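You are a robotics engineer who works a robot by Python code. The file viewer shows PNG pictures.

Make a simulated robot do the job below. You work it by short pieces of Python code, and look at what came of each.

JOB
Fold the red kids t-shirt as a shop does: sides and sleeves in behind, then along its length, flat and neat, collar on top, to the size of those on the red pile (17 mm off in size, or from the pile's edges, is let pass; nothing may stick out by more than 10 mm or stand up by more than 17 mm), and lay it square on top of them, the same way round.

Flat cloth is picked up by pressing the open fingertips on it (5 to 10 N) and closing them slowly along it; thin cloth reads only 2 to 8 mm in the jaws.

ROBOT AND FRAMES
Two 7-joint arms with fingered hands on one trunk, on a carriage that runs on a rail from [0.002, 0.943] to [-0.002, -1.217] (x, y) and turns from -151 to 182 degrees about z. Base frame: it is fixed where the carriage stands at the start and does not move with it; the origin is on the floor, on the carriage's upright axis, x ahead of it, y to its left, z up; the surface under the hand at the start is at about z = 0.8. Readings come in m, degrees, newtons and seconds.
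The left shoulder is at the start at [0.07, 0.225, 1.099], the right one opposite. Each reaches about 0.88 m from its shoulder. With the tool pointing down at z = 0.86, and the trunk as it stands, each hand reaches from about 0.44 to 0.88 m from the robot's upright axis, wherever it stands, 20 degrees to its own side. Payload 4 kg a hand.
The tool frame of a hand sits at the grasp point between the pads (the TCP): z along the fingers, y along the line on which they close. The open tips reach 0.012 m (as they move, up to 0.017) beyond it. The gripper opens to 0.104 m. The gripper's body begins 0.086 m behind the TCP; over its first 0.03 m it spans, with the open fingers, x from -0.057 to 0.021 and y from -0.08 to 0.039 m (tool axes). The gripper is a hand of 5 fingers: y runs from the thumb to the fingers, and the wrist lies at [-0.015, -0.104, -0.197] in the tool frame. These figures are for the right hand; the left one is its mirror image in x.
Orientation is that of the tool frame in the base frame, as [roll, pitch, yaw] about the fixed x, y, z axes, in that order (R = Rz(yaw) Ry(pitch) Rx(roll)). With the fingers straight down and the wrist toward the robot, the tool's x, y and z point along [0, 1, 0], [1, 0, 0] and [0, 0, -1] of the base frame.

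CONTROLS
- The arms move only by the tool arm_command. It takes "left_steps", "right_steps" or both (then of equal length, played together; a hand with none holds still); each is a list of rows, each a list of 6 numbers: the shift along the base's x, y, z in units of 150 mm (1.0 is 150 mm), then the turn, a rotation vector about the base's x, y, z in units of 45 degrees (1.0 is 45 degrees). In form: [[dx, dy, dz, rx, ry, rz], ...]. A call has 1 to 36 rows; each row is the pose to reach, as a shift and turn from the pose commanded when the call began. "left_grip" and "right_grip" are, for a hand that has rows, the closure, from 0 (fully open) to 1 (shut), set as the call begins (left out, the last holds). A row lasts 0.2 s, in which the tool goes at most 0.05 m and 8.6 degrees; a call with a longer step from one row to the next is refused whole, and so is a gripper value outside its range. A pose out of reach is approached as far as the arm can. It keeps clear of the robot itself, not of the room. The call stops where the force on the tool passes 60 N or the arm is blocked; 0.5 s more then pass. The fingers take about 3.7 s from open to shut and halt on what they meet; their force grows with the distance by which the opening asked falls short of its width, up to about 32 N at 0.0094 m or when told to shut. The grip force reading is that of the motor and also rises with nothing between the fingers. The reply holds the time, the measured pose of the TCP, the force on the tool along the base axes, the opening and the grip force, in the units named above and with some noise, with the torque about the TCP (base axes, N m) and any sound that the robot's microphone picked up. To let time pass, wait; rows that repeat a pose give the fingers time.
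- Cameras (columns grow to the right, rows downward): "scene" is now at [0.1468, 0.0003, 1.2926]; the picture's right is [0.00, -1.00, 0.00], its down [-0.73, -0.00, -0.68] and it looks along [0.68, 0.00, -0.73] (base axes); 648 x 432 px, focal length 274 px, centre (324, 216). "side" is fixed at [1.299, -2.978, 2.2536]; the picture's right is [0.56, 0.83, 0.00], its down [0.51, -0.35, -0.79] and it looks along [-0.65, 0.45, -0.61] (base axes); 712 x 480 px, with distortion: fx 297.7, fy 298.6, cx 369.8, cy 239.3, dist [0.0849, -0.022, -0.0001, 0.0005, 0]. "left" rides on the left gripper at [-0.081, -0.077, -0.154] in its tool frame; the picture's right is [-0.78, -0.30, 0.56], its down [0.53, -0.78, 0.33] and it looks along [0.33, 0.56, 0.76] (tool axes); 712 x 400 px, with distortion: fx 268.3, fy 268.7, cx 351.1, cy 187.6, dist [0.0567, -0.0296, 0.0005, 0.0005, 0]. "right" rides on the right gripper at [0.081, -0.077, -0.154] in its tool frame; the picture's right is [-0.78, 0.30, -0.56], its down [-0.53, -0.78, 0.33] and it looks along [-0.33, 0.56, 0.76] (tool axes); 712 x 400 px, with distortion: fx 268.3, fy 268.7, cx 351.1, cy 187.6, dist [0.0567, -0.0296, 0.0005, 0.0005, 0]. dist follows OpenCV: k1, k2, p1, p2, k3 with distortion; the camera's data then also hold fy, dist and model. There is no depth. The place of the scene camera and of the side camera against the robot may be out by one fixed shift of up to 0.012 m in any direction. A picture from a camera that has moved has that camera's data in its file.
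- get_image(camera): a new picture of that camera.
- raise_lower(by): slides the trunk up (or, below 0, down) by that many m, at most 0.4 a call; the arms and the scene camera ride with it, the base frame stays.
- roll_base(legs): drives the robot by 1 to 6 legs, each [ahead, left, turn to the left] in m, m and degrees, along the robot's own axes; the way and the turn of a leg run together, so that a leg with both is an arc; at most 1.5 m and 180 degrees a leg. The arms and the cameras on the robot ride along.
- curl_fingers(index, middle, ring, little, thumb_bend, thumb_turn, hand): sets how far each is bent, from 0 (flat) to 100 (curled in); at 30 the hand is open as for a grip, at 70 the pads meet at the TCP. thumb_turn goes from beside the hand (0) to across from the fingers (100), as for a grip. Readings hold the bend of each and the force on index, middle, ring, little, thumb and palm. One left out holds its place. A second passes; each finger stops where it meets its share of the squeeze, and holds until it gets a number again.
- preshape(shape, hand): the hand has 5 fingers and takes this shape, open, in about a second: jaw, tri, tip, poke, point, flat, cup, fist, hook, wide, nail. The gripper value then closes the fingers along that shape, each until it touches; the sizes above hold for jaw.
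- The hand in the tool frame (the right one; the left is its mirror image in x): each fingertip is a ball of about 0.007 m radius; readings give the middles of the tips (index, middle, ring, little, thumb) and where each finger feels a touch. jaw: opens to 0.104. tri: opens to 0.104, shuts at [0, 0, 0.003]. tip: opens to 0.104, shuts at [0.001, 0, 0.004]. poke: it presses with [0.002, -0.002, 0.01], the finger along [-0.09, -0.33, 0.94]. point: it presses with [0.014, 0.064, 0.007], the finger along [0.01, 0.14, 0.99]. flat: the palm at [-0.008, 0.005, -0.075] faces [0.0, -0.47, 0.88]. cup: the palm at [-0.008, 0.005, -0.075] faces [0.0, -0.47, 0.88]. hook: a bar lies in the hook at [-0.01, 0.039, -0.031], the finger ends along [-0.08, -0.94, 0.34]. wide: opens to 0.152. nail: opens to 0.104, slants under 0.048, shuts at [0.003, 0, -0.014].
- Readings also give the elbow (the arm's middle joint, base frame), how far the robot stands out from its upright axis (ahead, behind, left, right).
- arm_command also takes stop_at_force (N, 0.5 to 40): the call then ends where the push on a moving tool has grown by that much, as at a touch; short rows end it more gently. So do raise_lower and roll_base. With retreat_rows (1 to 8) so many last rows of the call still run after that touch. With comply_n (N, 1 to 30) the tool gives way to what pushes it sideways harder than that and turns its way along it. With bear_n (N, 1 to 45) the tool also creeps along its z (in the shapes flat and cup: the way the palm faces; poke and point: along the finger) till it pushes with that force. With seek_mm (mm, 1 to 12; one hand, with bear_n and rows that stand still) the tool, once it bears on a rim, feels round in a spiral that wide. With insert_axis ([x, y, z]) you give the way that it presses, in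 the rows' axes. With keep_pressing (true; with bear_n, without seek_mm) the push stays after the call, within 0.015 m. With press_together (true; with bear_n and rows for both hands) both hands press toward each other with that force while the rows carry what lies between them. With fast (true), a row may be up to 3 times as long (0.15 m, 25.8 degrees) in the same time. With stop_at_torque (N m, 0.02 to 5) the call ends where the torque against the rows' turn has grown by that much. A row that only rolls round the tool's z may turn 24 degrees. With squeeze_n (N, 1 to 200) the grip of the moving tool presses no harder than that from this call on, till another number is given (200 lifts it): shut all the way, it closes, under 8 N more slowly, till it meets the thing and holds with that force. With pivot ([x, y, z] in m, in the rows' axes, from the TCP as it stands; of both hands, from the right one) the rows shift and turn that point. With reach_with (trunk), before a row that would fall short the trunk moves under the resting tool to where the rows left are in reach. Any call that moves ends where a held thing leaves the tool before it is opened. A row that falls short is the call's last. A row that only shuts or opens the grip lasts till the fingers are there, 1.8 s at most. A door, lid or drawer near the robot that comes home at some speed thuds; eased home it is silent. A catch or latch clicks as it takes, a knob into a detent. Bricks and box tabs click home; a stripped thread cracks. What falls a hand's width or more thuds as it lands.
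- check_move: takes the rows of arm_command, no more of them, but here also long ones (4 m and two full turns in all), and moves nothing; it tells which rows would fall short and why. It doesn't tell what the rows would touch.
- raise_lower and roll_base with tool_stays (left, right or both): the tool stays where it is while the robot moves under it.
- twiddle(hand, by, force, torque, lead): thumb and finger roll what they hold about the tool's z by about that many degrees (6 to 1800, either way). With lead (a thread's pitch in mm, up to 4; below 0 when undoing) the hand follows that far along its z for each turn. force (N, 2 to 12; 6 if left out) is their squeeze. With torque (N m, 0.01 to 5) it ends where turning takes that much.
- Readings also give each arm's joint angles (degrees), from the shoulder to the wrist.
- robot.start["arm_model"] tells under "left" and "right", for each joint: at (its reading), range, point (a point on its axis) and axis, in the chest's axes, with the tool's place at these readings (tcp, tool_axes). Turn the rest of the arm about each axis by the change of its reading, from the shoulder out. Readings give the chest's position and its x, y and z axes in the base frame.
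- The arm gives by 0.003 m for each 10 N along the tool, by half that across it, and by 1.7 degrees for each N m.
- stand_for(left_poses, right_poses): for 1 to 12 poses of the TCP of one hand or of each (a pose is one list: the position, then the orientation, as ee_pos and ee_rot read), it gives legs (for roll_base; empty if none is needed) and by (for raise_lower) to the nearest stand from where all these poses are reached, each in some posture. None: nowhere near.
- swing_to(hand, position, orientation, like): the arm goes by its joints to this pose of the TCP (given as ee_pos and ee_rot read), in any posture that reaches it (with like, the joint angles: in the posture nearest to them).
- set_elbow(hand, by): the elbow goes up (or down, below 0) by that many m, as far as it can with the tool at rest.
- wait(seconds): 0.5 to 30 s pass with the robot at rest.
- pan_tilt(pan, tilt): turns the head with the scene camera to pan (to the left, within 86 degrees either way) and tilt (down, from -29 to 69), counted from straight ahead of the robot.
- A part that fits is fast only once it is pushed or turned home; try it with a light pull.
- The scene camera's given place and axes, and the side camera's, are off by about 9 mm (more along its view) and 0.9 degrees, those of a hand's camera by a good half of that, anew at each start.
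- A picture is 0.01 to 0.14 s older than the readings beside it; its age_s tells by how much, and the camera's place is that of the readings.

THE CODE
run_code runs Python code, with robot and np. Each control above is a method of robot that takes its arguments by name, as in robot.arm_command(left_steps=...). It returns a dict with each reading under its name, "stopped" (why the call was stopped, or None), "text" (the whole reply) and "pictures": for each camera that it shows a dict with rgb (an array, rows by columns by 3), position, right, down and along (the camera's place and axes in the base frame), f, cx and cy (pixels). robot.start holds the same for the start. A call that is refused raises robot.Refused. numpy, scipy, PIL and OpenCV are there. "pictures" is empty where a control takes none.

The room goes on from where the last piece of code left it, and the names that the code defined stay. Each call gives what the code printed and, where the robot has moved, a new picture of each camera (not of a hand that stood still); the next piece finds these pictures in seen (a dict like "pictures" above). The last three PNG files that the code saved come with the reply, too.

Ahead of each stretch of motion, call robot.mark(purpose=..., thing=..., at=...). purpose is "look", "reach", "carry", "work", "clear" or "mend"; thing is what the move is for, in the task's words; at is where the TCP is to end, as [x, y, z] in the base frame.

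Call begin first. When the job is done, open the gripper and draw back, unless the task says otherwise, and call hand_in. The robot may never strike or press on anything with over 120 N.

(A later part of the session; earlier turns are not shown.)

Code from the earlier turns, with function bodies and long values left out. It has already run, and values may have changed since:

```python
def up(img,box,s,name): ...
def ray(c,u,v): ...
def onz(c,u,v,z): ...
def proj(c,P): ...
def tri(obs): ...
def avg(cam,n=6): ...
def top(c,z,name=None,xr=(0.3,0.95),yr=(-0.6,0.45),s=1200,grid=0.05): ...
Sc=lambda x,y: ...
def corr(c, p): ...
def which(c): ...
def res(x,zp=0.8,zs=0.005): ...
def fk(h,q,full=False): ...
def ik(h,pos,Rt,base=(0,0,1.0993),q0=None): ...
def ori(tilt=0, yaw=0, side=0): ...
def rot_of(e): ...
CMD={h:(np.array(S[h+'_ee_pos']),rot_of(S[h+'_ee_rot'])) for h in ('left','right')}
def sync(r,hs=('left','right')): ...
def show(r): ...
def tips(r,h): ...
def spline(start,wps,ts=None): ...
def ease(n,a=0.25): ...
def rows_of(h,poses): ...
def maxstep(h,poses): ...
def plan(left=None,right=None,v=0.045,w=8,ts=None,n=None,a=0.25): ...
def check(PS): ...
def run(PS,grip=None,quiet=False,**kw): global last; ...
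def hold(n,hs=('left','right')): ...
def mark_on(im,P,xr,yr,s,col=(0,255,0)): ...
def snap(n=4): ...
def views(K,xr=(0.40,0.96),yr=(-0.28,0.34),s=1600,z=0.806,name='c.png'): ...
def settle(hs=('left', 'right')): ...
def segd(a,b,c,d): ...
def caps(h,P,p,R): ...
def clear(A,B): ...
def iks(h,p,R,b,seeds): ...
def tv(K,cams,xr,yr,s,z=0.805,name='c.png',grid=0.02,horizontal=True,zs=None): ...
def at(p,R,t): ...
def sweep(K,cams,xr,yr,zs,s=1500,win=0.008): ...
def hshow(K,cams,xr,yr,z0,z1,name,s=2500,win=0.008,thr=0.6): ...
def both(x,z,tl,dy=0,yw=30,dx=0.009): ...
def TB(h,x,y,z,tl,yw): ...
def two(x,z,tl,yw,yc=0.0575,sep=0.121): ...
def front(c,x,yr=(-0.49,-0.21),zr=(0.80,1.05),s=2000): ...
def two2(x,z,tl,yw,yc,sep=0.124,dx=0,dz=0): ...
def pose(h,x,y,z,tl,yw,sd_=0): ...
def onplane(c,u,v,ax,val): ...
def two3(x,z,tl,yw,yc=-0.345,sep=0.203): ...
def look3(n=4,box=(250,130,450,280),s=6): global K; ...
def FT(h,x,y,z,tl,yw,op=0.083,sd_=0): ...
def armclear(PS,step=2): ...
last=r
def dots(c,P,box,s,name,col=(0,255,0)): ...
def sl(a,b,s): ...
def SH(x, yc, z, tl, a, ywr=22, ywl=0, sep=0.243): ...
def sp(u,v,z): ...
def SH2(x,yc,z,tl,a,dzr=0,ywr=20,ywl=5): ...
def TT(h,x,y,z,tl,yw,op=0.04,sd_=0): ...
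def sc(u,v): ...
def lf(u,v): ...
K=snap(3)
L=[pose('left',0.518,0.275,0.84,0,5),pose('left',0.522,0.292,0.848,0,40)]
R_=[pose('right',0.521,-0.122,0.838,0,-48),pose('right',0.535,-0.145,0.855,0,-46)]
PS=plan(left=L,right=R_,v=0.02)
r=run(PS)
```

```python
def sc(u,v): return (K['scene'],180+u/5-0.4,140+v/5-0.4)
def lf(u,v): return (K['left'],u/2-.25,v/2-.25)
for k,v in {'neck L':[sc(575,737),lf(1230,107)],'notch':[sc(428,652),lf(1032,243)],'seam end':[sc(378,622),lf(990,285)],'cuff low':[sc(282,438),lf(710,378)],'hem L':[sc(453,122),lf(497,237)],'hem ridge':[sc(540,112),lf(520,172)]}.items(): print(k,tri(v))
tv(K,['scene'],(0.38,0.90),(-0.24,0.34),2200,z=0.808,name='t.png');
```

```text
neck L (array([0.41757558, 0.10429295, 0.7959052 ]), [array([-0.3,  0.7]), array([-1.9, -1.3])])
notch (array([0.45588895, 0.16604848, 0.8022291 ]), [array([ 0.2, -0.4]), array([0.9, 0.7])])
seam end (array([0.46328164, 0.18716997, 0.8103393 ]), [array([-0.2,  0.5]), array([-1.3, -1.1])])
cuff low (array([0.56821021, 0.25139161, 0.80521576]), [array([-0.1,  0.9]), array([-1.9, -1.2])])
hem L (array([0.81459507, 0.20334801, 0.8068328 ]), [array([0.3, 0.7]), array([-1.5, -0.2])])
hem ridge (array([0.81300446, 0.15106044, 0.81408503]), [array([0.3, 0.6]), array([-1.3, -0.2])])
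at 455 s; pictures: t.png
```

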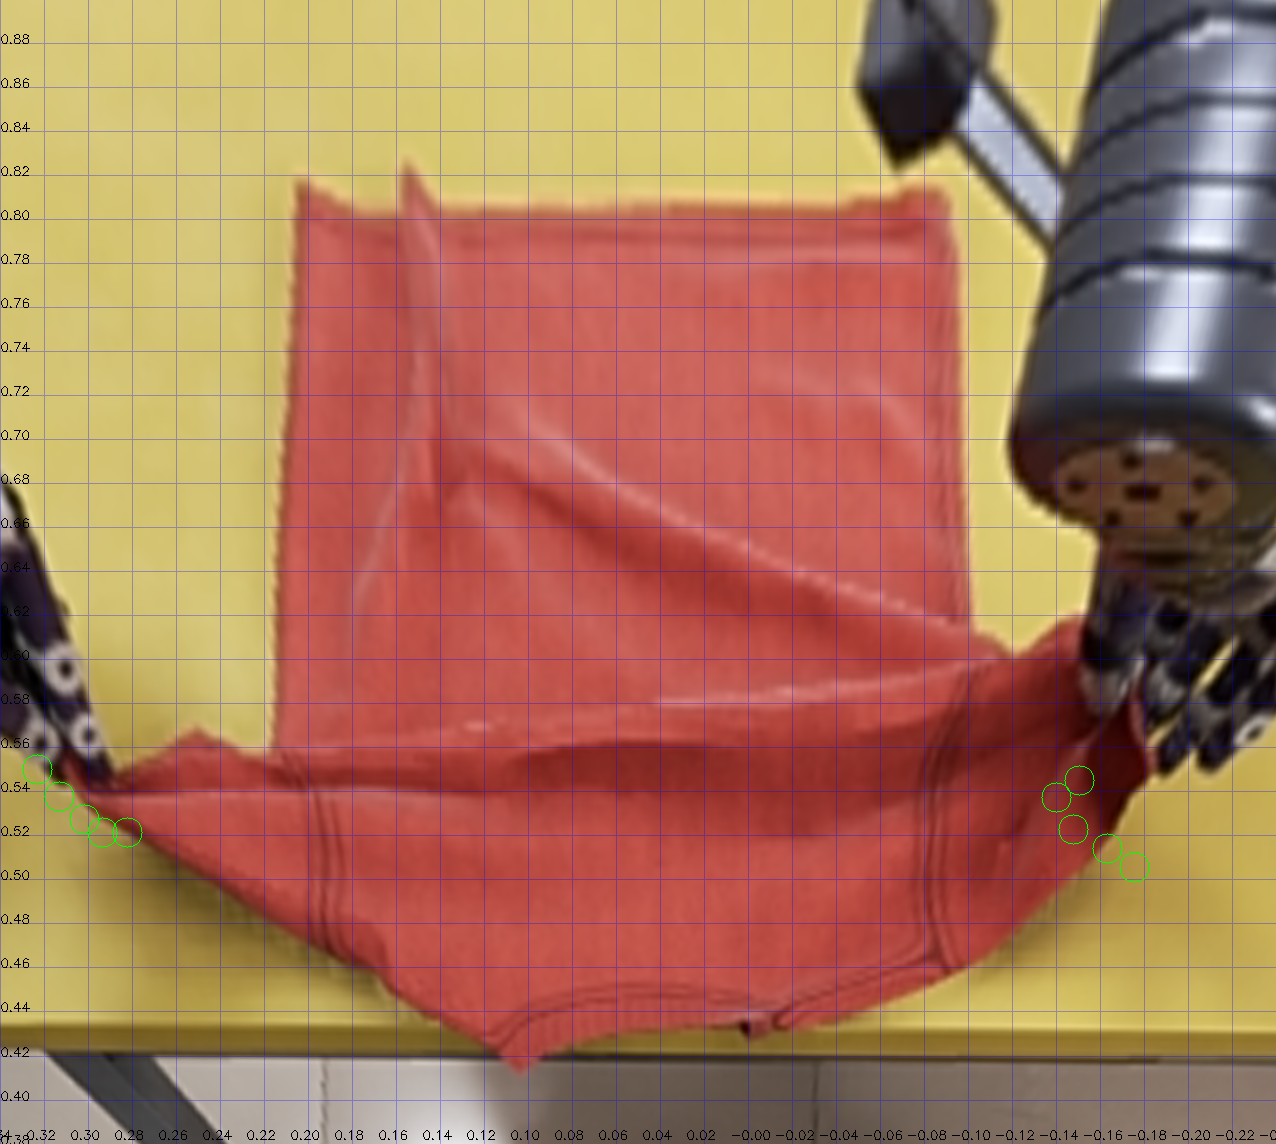

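```python
L=[pose('left',0.526,0.298,0.835,0,55),pose('left',0.536,0.298,0.819,0,68)]
R_=[pose('right',0.539,-0.151,0.838,0,-46),pose('right',0.556,-0.147,0.819,0,-46)]
PS=plan(left=L,right=R_,v=0.016)
r=run(PS,quiet=True)
r=run(hold(7),grip=0.6,quiet=True)
robot.mark(purpose="mend",thing="hem corners of the red t-shirt",at=[0.795,0.187,0.815])
L=[pose('left',0.538,0.298,0.86,0,62),pose('left',0.61,0.27,0.91,0,25),pose('left',0.71,0.225,0.90,2,-15)]
R_=[pose('right',0.557,-0.147,0.86,0,-44),pose('right',0.62,-0.125,0.91,0,-35),pose('right',0.71,-0.10,0.90,2,-25)]
PS=plan(left=L,right=R_,v=0.035)
check(PS);print(armclear(PS))
r=run(PS)
K=snap(5)
tv(K,['scene'],(0.38,0.90),(-0.24,0.34),2200,z=0.808,name='t.png');
tv(K,['left','right'],(0.70,0.86),(-0.12,0.24),3000,z=0.807,name='a.png',horizontal=False);
```

```text
14 rows: every row is in reach
left fingertips at the last pose, as now bent (base frame): [[0.738, 0.227, 0.895], [0.733, 0.243, 0.895], [0.73, 0.26, 0.898], [0.727, 0.274, 0.911], [0.681, 0.218, 0.894]]
right fingertips at the last pose, as now bent (base frame): [[0.738, -0.106, 0.896], [0.73, -0.122, 0.896], [0.724, -0.138, 0.9], [0.719, -0.152, 0.912], [0.683, -0.088, 0.895]]
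[np.float64(0.275), np.float64(0.274), np.float64(0.266), np.float64(0.22), np.float64(0.166), np.float64(0.111), np.float64(0.075), np.float64(0.069)]
t 462.1 stopped None base [0.0005, 0.0371, 0.2] chest z 1.0949
left [0.7086, 0.2255, 0.8982] [177.8, 0.3, 104.9] F [-0.2, 0.1, 0.0] w 0.0426 gf 0.0 ff [0.0, 0.1, 0.0, 0.1, 0.1, 0.0] q [78, 32, -71, 81, 44, -80, 60]
right [0.71, -0.1002, 0.8986] [178.0, -0.2, 65.1] F [0.9, -0.8, 0.3] w 0.0423 gf 0.1 ff [0.0, 0.1, 0.0, 0.1, 0.1, 0.0] q [93, 24, -95, 76, 55, -79, 82]
  > left joints allow a turn about the tool's z of: [110.0, -90.0]
  > right joints allow a turn about the tool's z of: [70.0, -120.0]
at 462 s; pictures: scene, right, left, side, t.png, a.png
```

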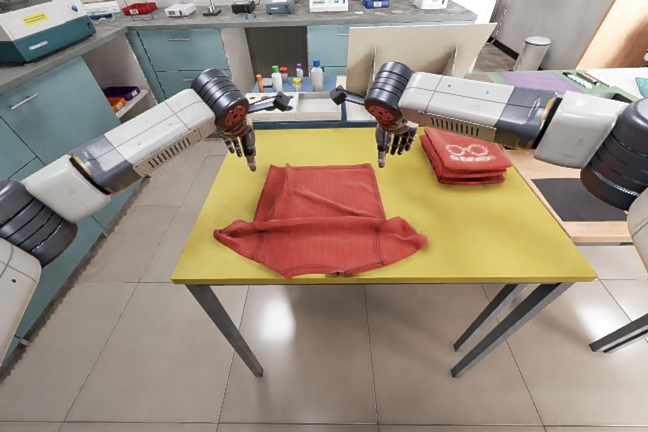

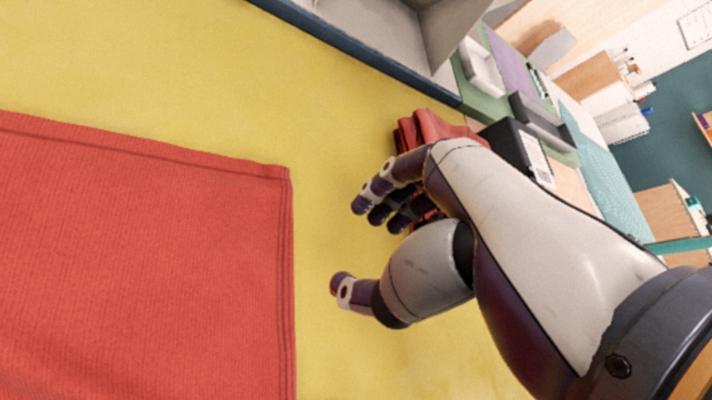

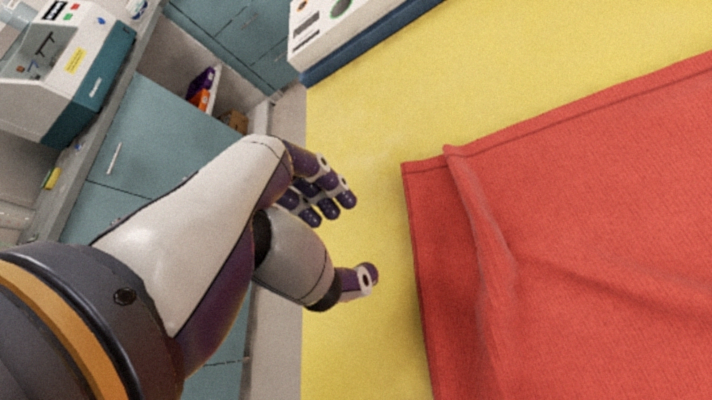

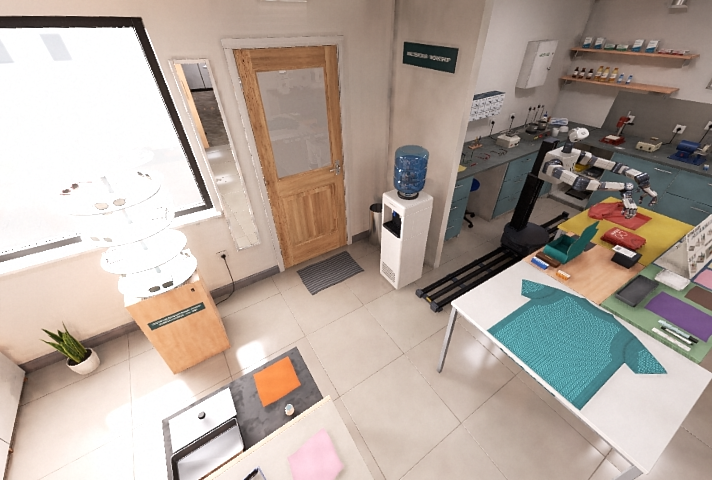

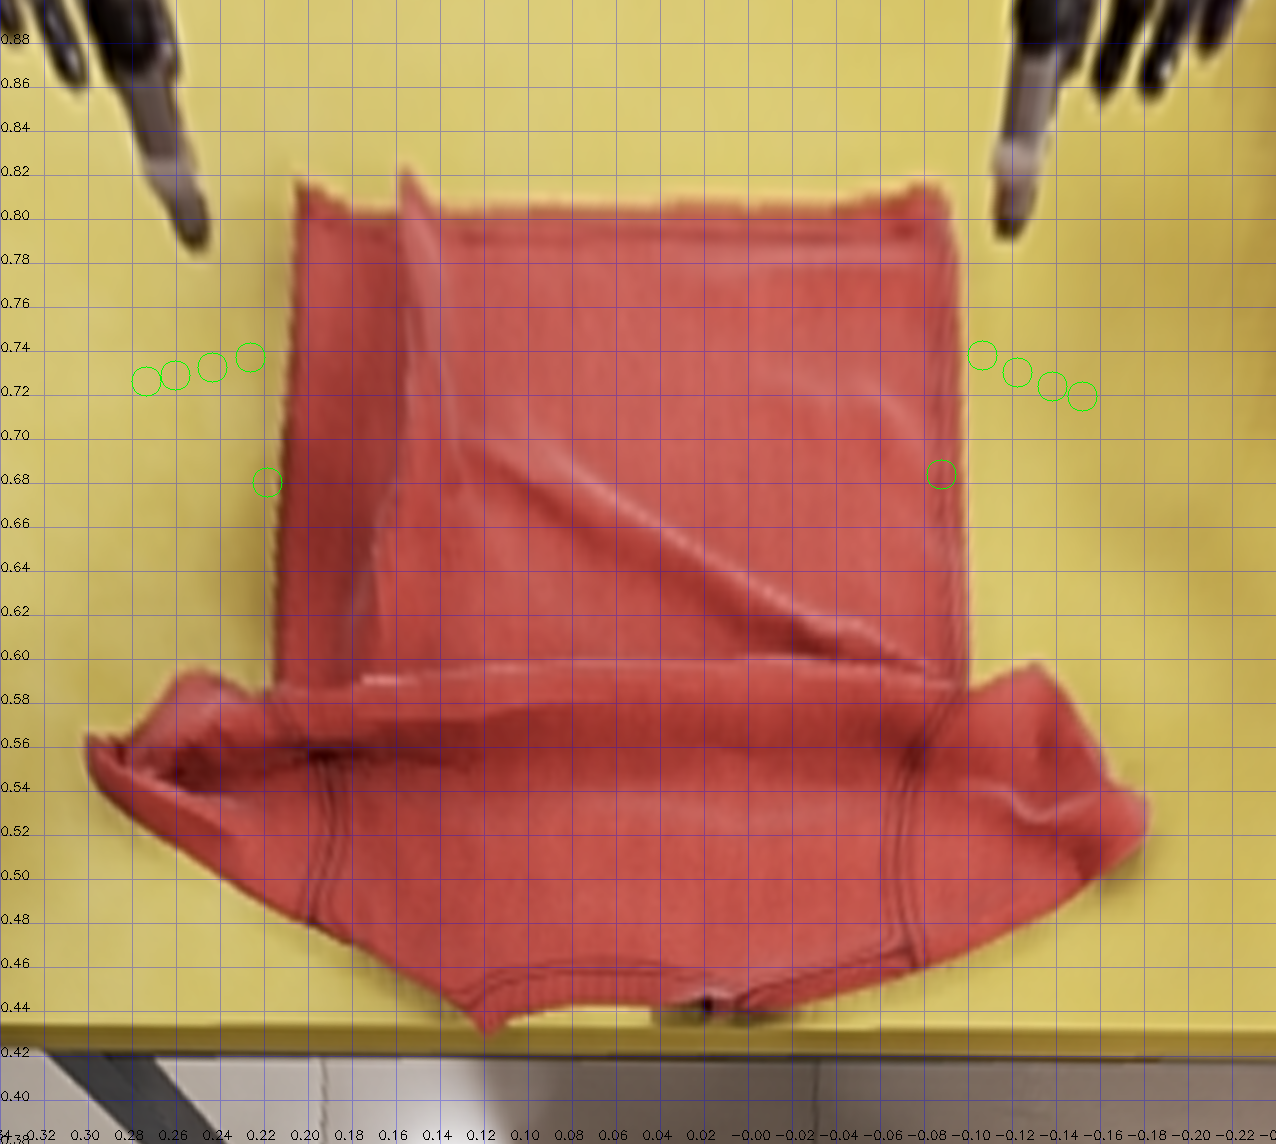

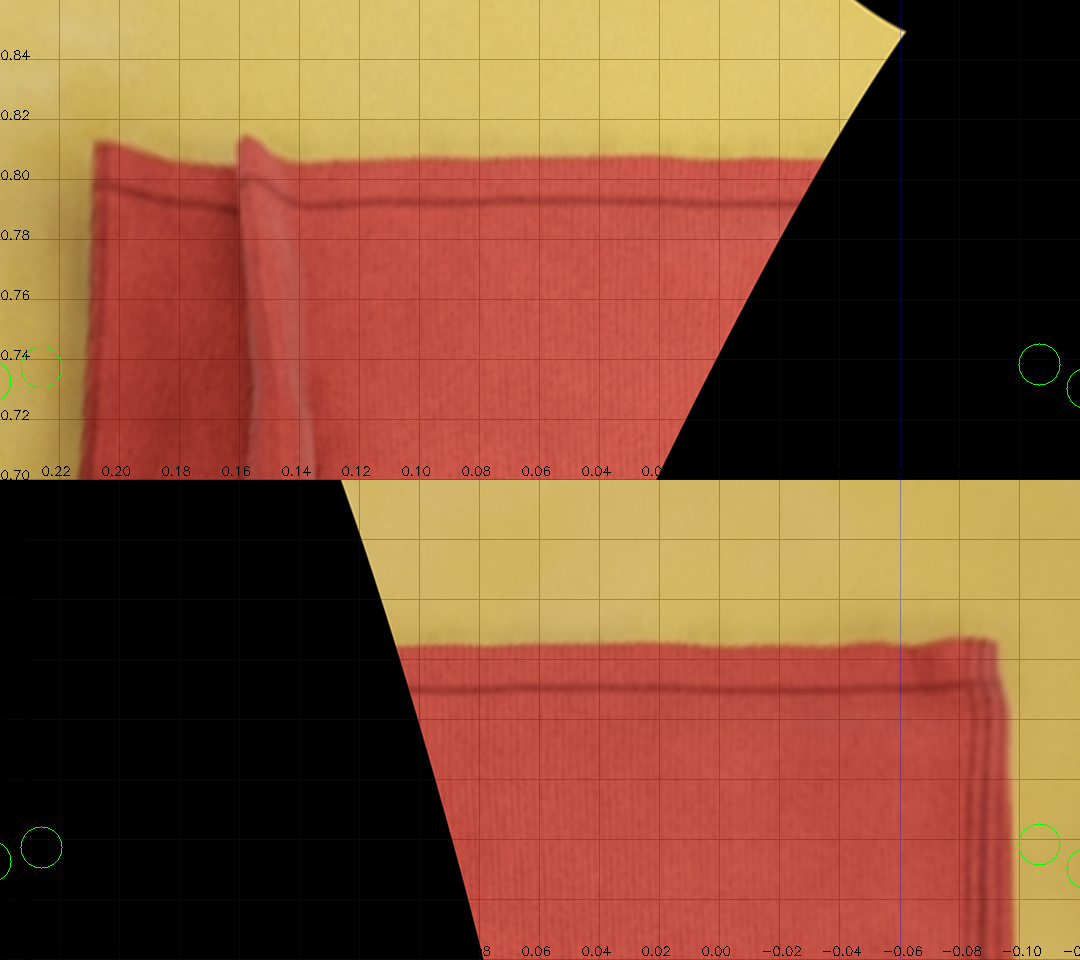

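```python
K=snap(3)
print(K.keys())
```

```text
dict_keys(['scene', 'left', 'right'])
at 462 s; pictures: none, as the robot has not moved
```

```python
look3(4,(200,110,420,290),6)
tv(K,['scene'],(0.40,0.95),(-0.25,0.36),1800,name='c.png')
show(last)
```

```text
t 462.1 stopped None base [0.0005, 0.0371, 0.2] chest z 1.0949
left [0.7086, 0.2255, 0.8982] [177.8, 0.3, 104.9] F [-0.2, 0.1, 0.0] w 0.0426 gf 0.0 ff [0.0, 0.1, 0.0, 0.1, 0.1, 0.0] q [78, 32, -71, 81, 44, -80, 60]
right [0.71, -0.1002, 0.8986] [178.0, -0.2, 65.1] F [0.9, -0.8, 0.3] w 0.0423 gf 0.1 ff [0.0, 0.1, 0.0, 0.1, 0.1, 0.0] q [93, 24, -95, 76, 55, -79, 82]
  > left joints allow a turn about the tool's z of: [110.0, -90.0]
  > right joints allow a turn about the tool's z of: [70.0, -120.0]
at 462 s; pictures: l.png, r.png, c.png
```

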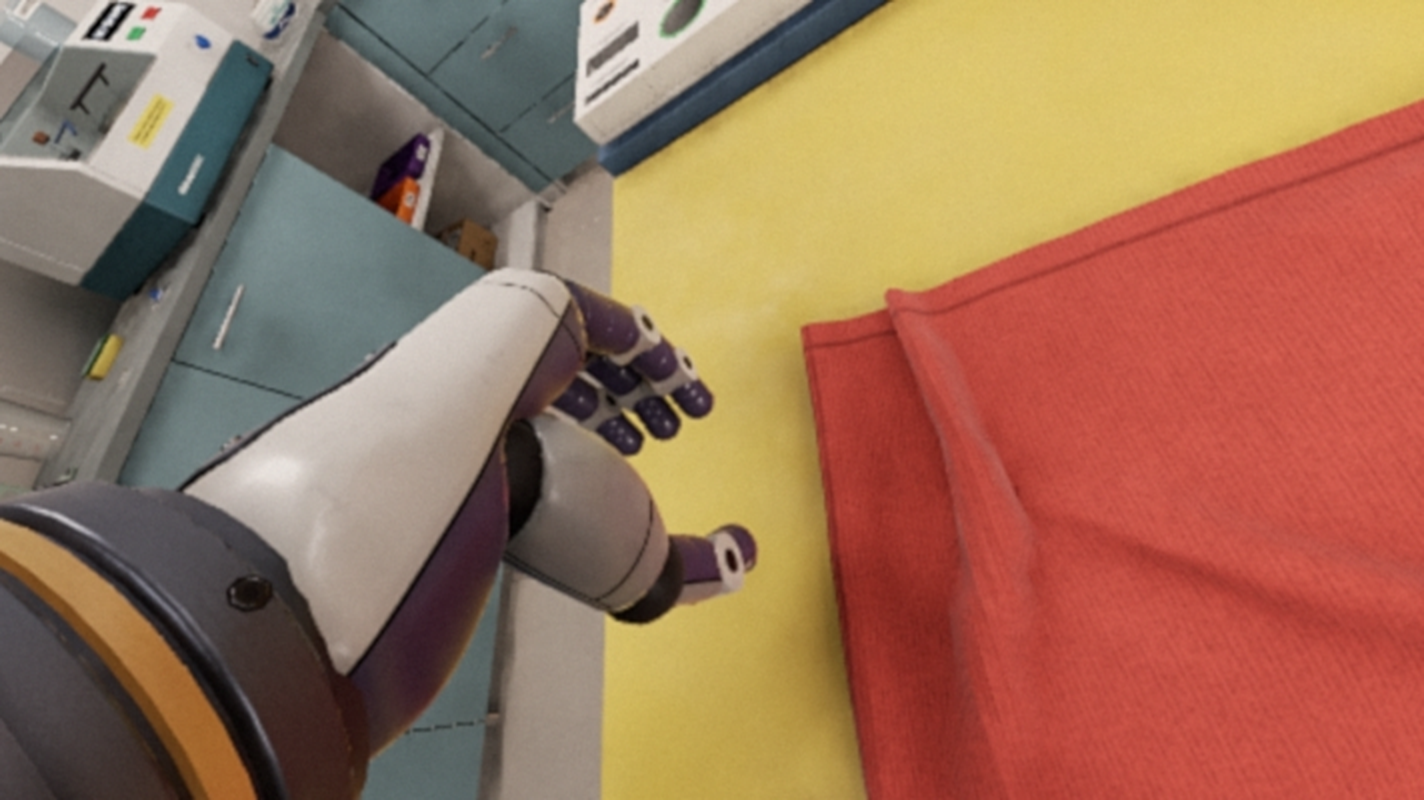

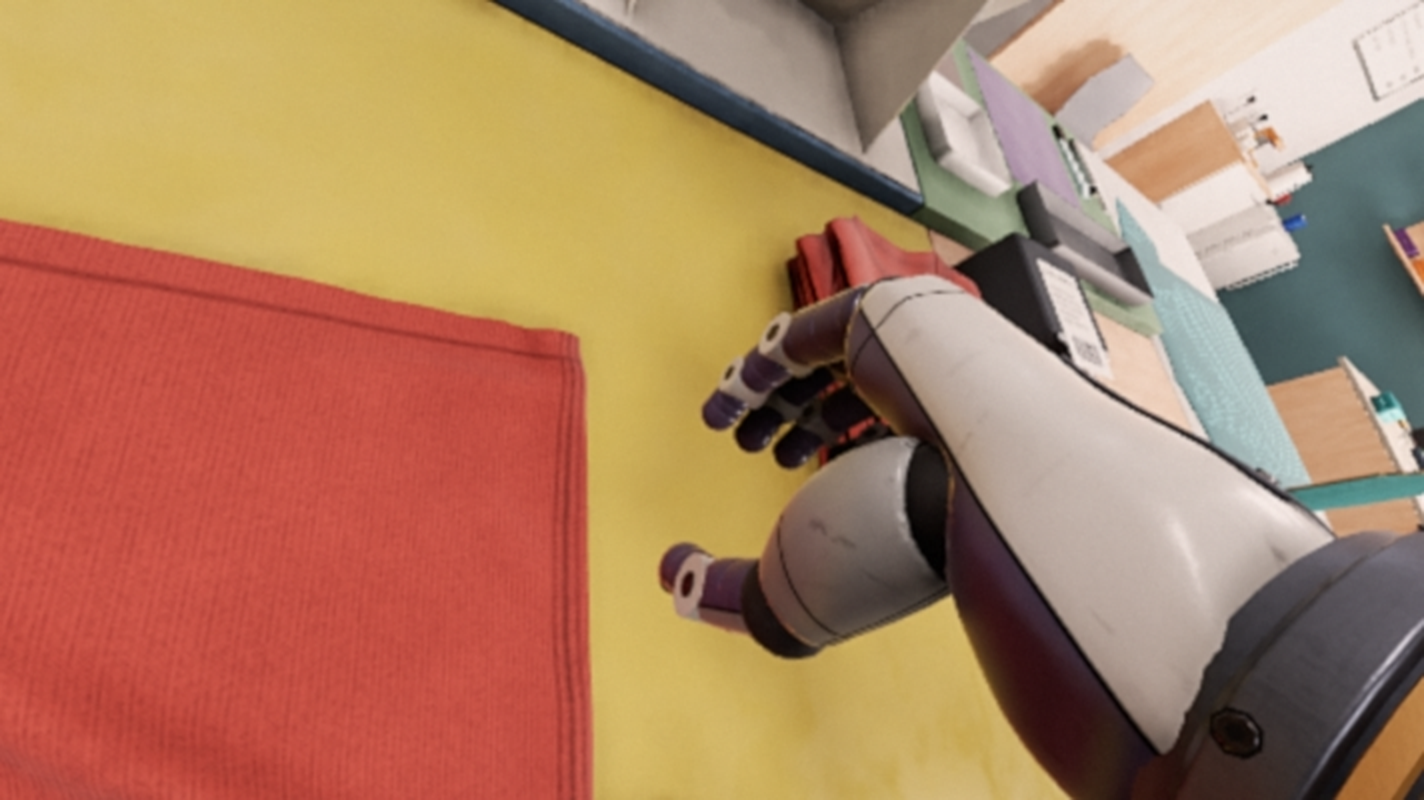

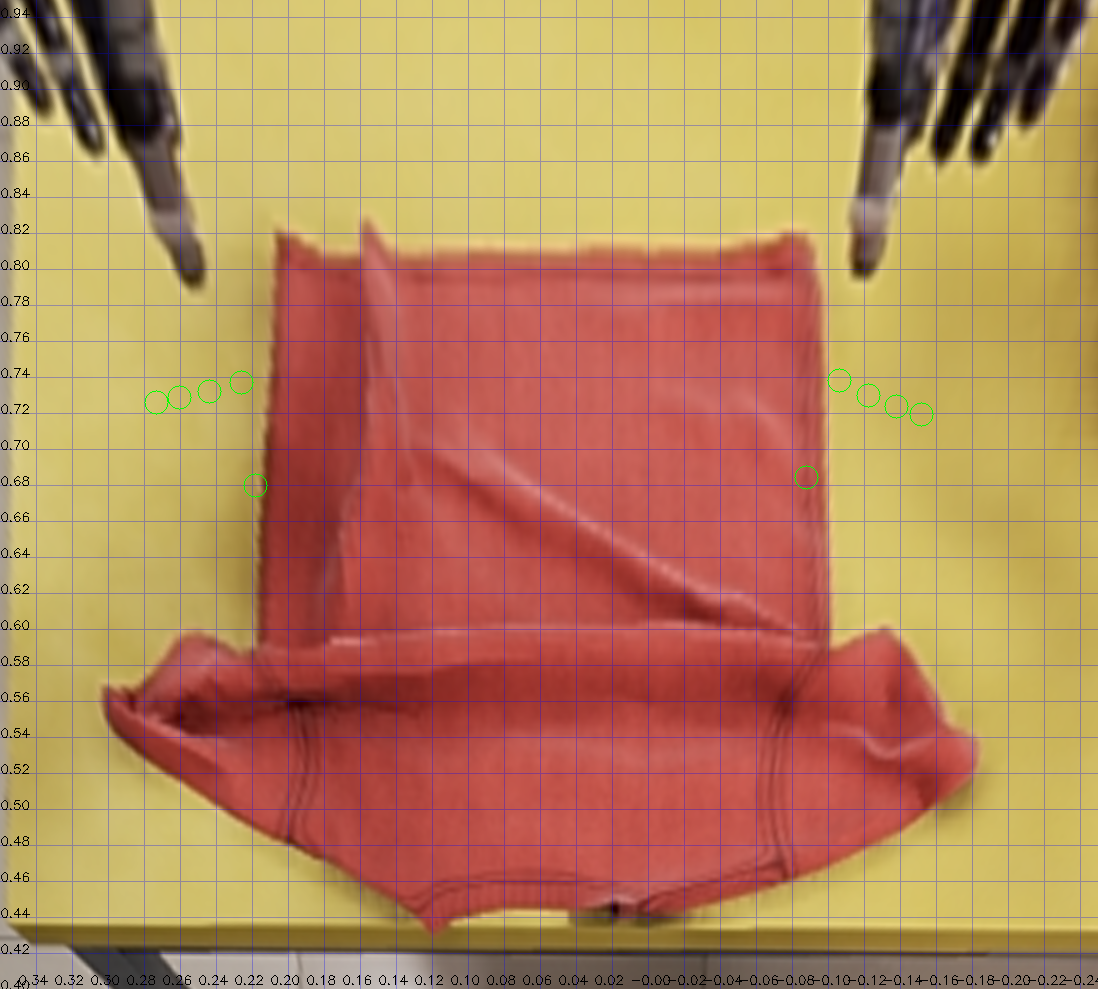

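```python
print(onz(K['left'],401.5,163,0.806),onz(K['left'],401.5,163,0.812),onz(K['right'],289,167.5,0.806),onz(K['right'],289,167.5,0.812))
uv=proj(K['scene'],np.array([0.822,0.2075,0.805]));print(tri([(K['scene'],*uv),(K['left'],401.5,163)]))
uv=proj(K['scene'],np.array([0.818,-0.088,0.805]));print(tri([(K['scene'],*uv),(K['right'],288,167)]))
Z,Q=hshow(K,['left','scene'],(0.66,0.85),(0.08,0.24),0.8,0.84,'a.png',s=4000)
Z,Q=hshow(K,['right','scene'],(0.66,0.85),(-0.12,0.04),0.8,0.84,'b.png',s=4000)
up(K['scene']['rgb'],(190,140,420,330),6,'c.png')
```

```text
[0.81283445 0.20674368 0.806     ] [0.80881976 0.20475693 0.812     ] [ 0.80725684 -0.09271239  0.806     ] [ 0.80388451 -0.09028098  0.812     ]
(array([0.805858  , 0.20330942, 0.8164307 ]), [array([ 0., -0.]), array([-0.,  0.])])
(array([ 0.80037621, -0.08567785,  0.8181141 ]), [array([ 0.3, -0.2]), array([-1. ,  0.1])])
at 462 s; pictures: a.png, b.png, c.png
```

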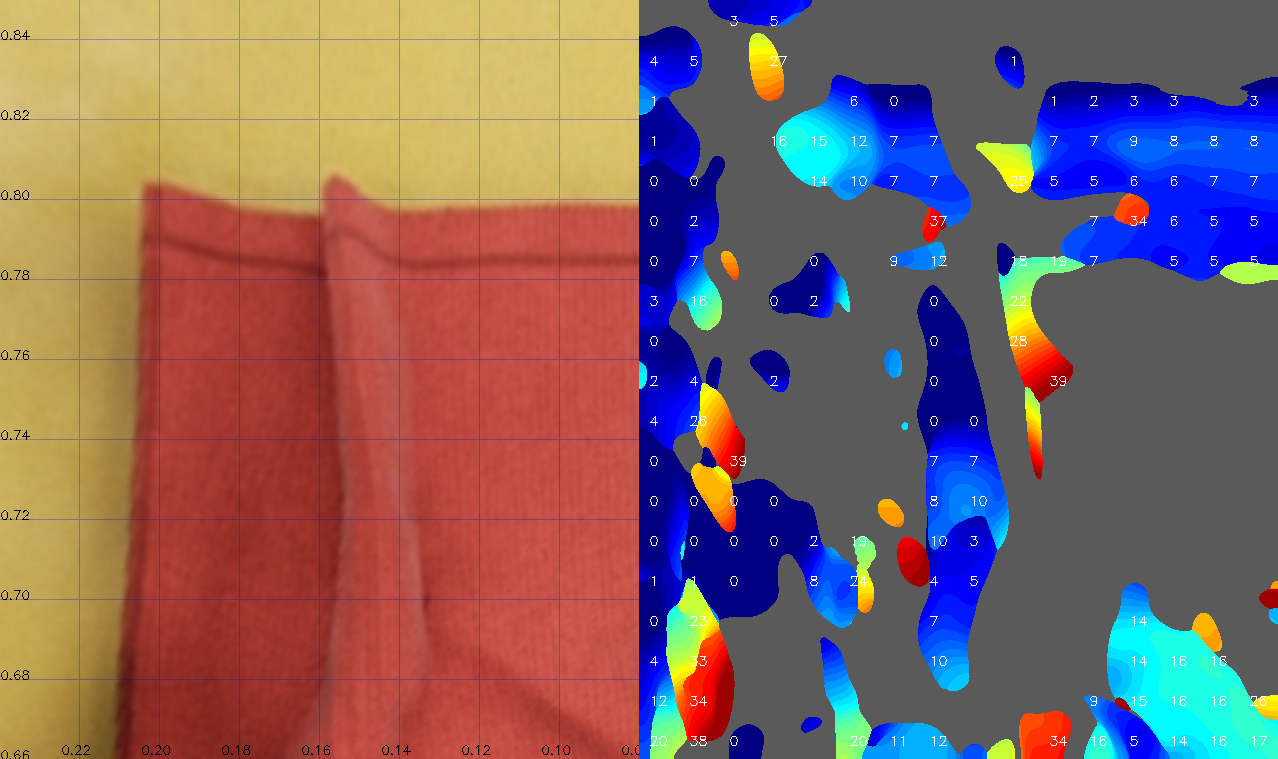

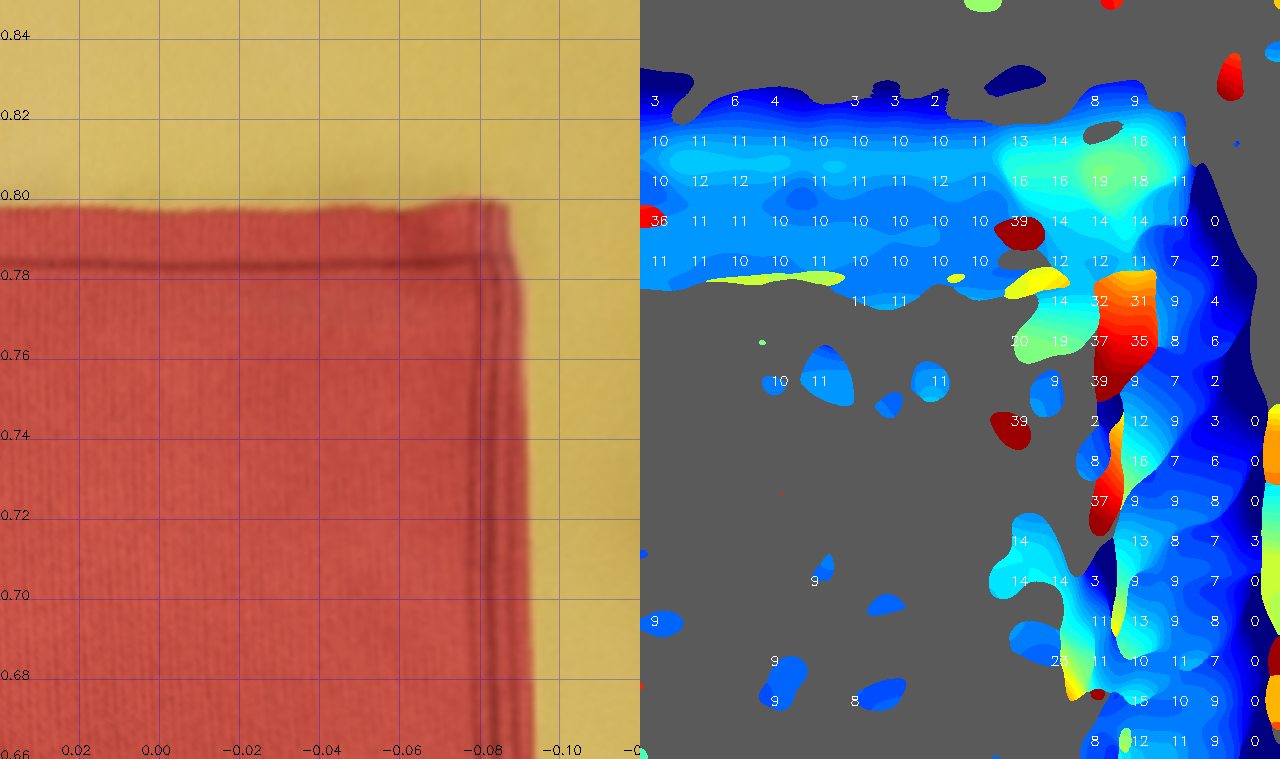

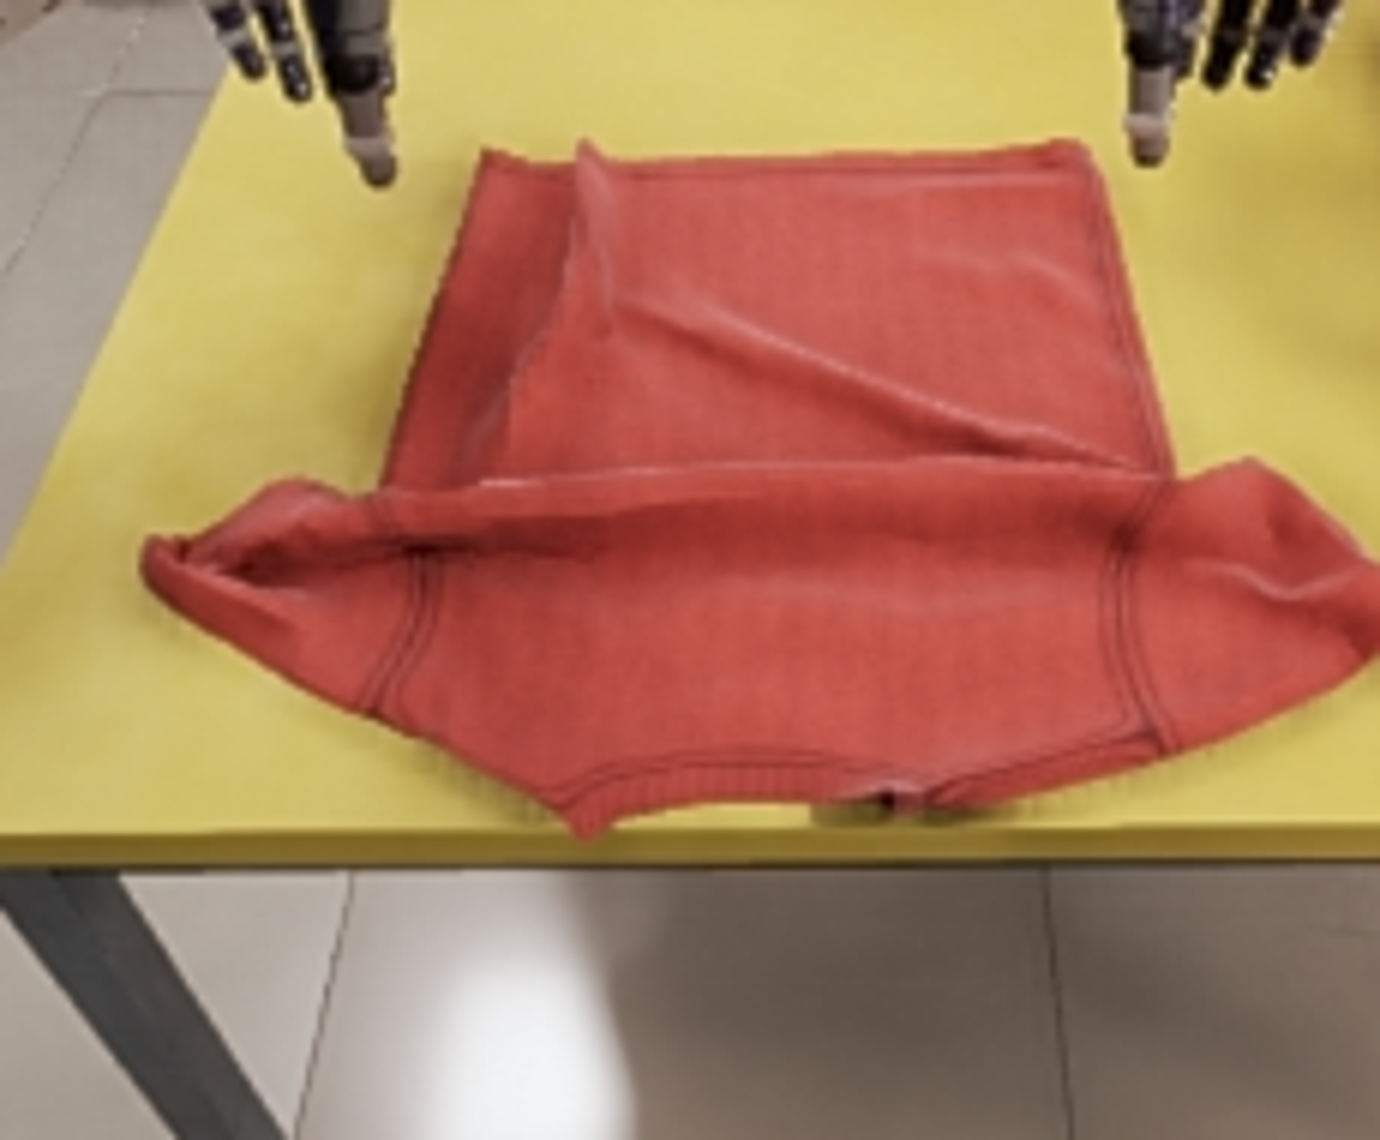

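```python
PS=plan(left=[pose('left',0.775,0.192,0.852,1,-12),pose('left',0.786,0.185,0.8185,0,-10)],
        right=[pose('right',0.774,-0.077,0.852,1,-14),pose('right',0.784,-0.072,0.8185,0,-10)],v=0.03)
check(PS);print(armclear(PS))
for h in PS:
    p,R=PS[h][-1];m=1 if h=='right' else -1
    print(h,np.round(R.apply(np.array(last[h+'_fingertips']))+p,4))
P2={'left':PS['left']+[pose('left',0.80,0.195,0.85,10,-10),pose('left',0.83,0.205,0.85,20,-10),pose('left',0.855,0.205,0.825,28,-10)],
    'right':PS['right']+[pose('right',0.80,-0.08,0.85,10,-10),pose('right',0.83,-0.09,0.85,20,-10),pose('right',0.855,-0.09,0.825,28,-10)]}
check(P2)
```

```text
6 rows: every row is in reach
left fingertips at the last pose, as now bent (base frame): [[0.813, 0.184, 0.812], [0.811, 0.201, 0.812], [0.809, 0.218, 0.815], [0.807, 0.232, 0.828], [0.756, 0.181, 0.813]]
right fingertips at the last pose, as now bent (base frame): [[0.812, -0.071, 0.813], [0.809, -0.088, 0.813], [0.807, -0.105, 0.817], [0.807, -0.12, 0.829], [0.755, -0.067, 0.814]]
[np.float64(0.06), np.float64(0.033), np.float64(0.021), np.float64(0.021)]
left [[0.8147 0.183  0.8148]
 [0.8115 0.2008 0.8142]
 [0.8096 0.2178 0.8183]
 [0.8085 0.2311 0.8301]
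 [0.7573 0.1802 0.8153]]
right [[ 0.8129 -0.0708  0.8143]
 [ 0.8094 -0.0882  0.8143]
 [ 0.8075 -0.1052  0.8193]
 [ 0.8073 -0.1195  0.8301]
 [ 0.7561 -0.0666  0.8162]]
9 rows: every row is in reach
left fingertips at the last pose, as now bent (base frame): [[0.881, 0.204, 0.833], [0.878, 0.221, 0.833], [0.875, 0.238, 0.836], [0.867, 0.251, 0.848], [0.83, 0.201, 0.807]]
right fingertips at the last pose, as now bent (base frame): [[0.882, -0.089, 0.833], [0.879, -0.106, 0.833], [0.875, -0.122, 0.837], [0.869, -0.136, 0.849], [0.831, -0.086, 0.807]]
at 462 s; pictures: scene, side
```

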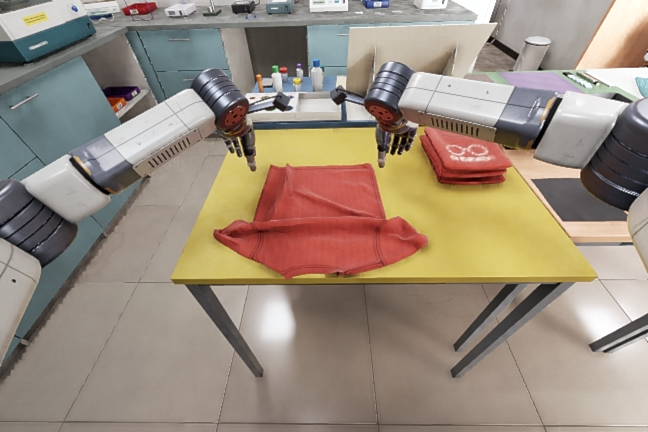

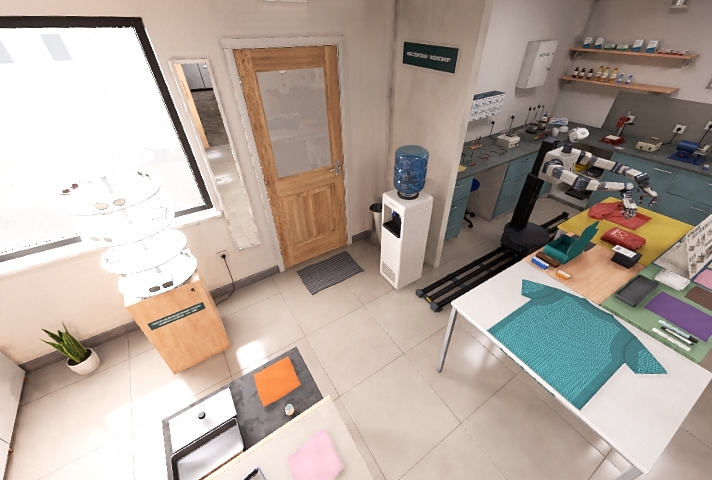

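```python
PS=plan(left=[pose('left',0.775,0.193,0.852,1,-4),pose('left',0.787,0.186,0.8175,0,-2)],
        right=[pose('right',0.774,-0.078,0.852,1,-6),pose('right',0.785,-0.072,0.8175,0,-2)],v=0.03)
print(armclear(PS))
robot.mark(purpose='mend',thing='hem corners of the red t-shirt',at=[0.787,0.186,0.815])
r=run(PS)
r=run(hold(4),bear_n=6.5)
look3(3,(230,130,420,290),6)
print(np.round(tips(last,'left'),4),np.round(tips(last,'right'),4))
```

```text
[np.float64(0.064), np.float64(0.05), np.float64(0.042), np.float64(0.041)]
t 464.5 stopped None base [0.0005, 0.0371, 0.2] chest z 1.0965
left [0.7855, 0.1868, 0.8156] [179.8, 0.0, 92.1] F [0.0, 0.1, 0.2] w 0.0426 gf 0.0 ff [0.1, 0.0, 0.0, 0.0, 0.1, 0.0] q [75, 16, -72, 48, 49, -59, 37]
right [0.7848, -0.0716, 0.8163] [180.0, 0.0, 88.0] F [1.0, -0.7, 0.6] w 0.0423 gf 0.1 ff [0.0, 0.0, 0.0, 0.1, 0.1, 0.1] q [83, 12, -91, 46, 62, -54, 45]
  > left joints allow a turn about the tool's z of: [40.0, -50.0]
  > right joints allow a turn about the tool's z of: [40.0, -40.0]
t 465.8 stopped None base [0.0005, 0.0371, 0.2] chest z 1.0966
left [0.7847, 0.186, 0.8131] [179.8, 0.1, 92.0] F [0.1, -0.4, 6.7] w 0.0423 gf 0.1 ff [0.1, 0.1, 0.1, 0.0, 0.0, 0.0] q [75, 16, -72, 47, 49, -59, 37]
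right [0.7836, -0.0713, 0.8133] [-179.9, 0.0, 88.0] F [1.5, -0.8, 6.2] w 0.0408 gf 0.0 ff [0.0, 0.0, 0.1, 0.0, 0.0, 0.0] q [82, 12, -91, 45, 61, -54, 45]
  > left joints allow a turn about the tool's z of: [40.0, -50.0]
  > right joints allow a turn about the tool's z of: [40.0, -40.0]
[[0.8128 0.1801 0.8095]
 [0.8121 0.1981 0.8089]
 [0.8126 0.2152 0.813 ]
 [0.8134 0.2285 0.8247]
 [0.7568 0.1849 0.8098]] [[ 0.8121 -0.0661  0.8091]
 [ 0.811  -0.0838  0.8091]
 [ 0.8115 -0.1009  0.814 ]
 [ 0.8133 -0.1151  0.8248]
 [ 0.7553 -0.0698  0.8109]]
at 466 s; pictures: scene, right, left, side, a.png, l.png, r.png
```

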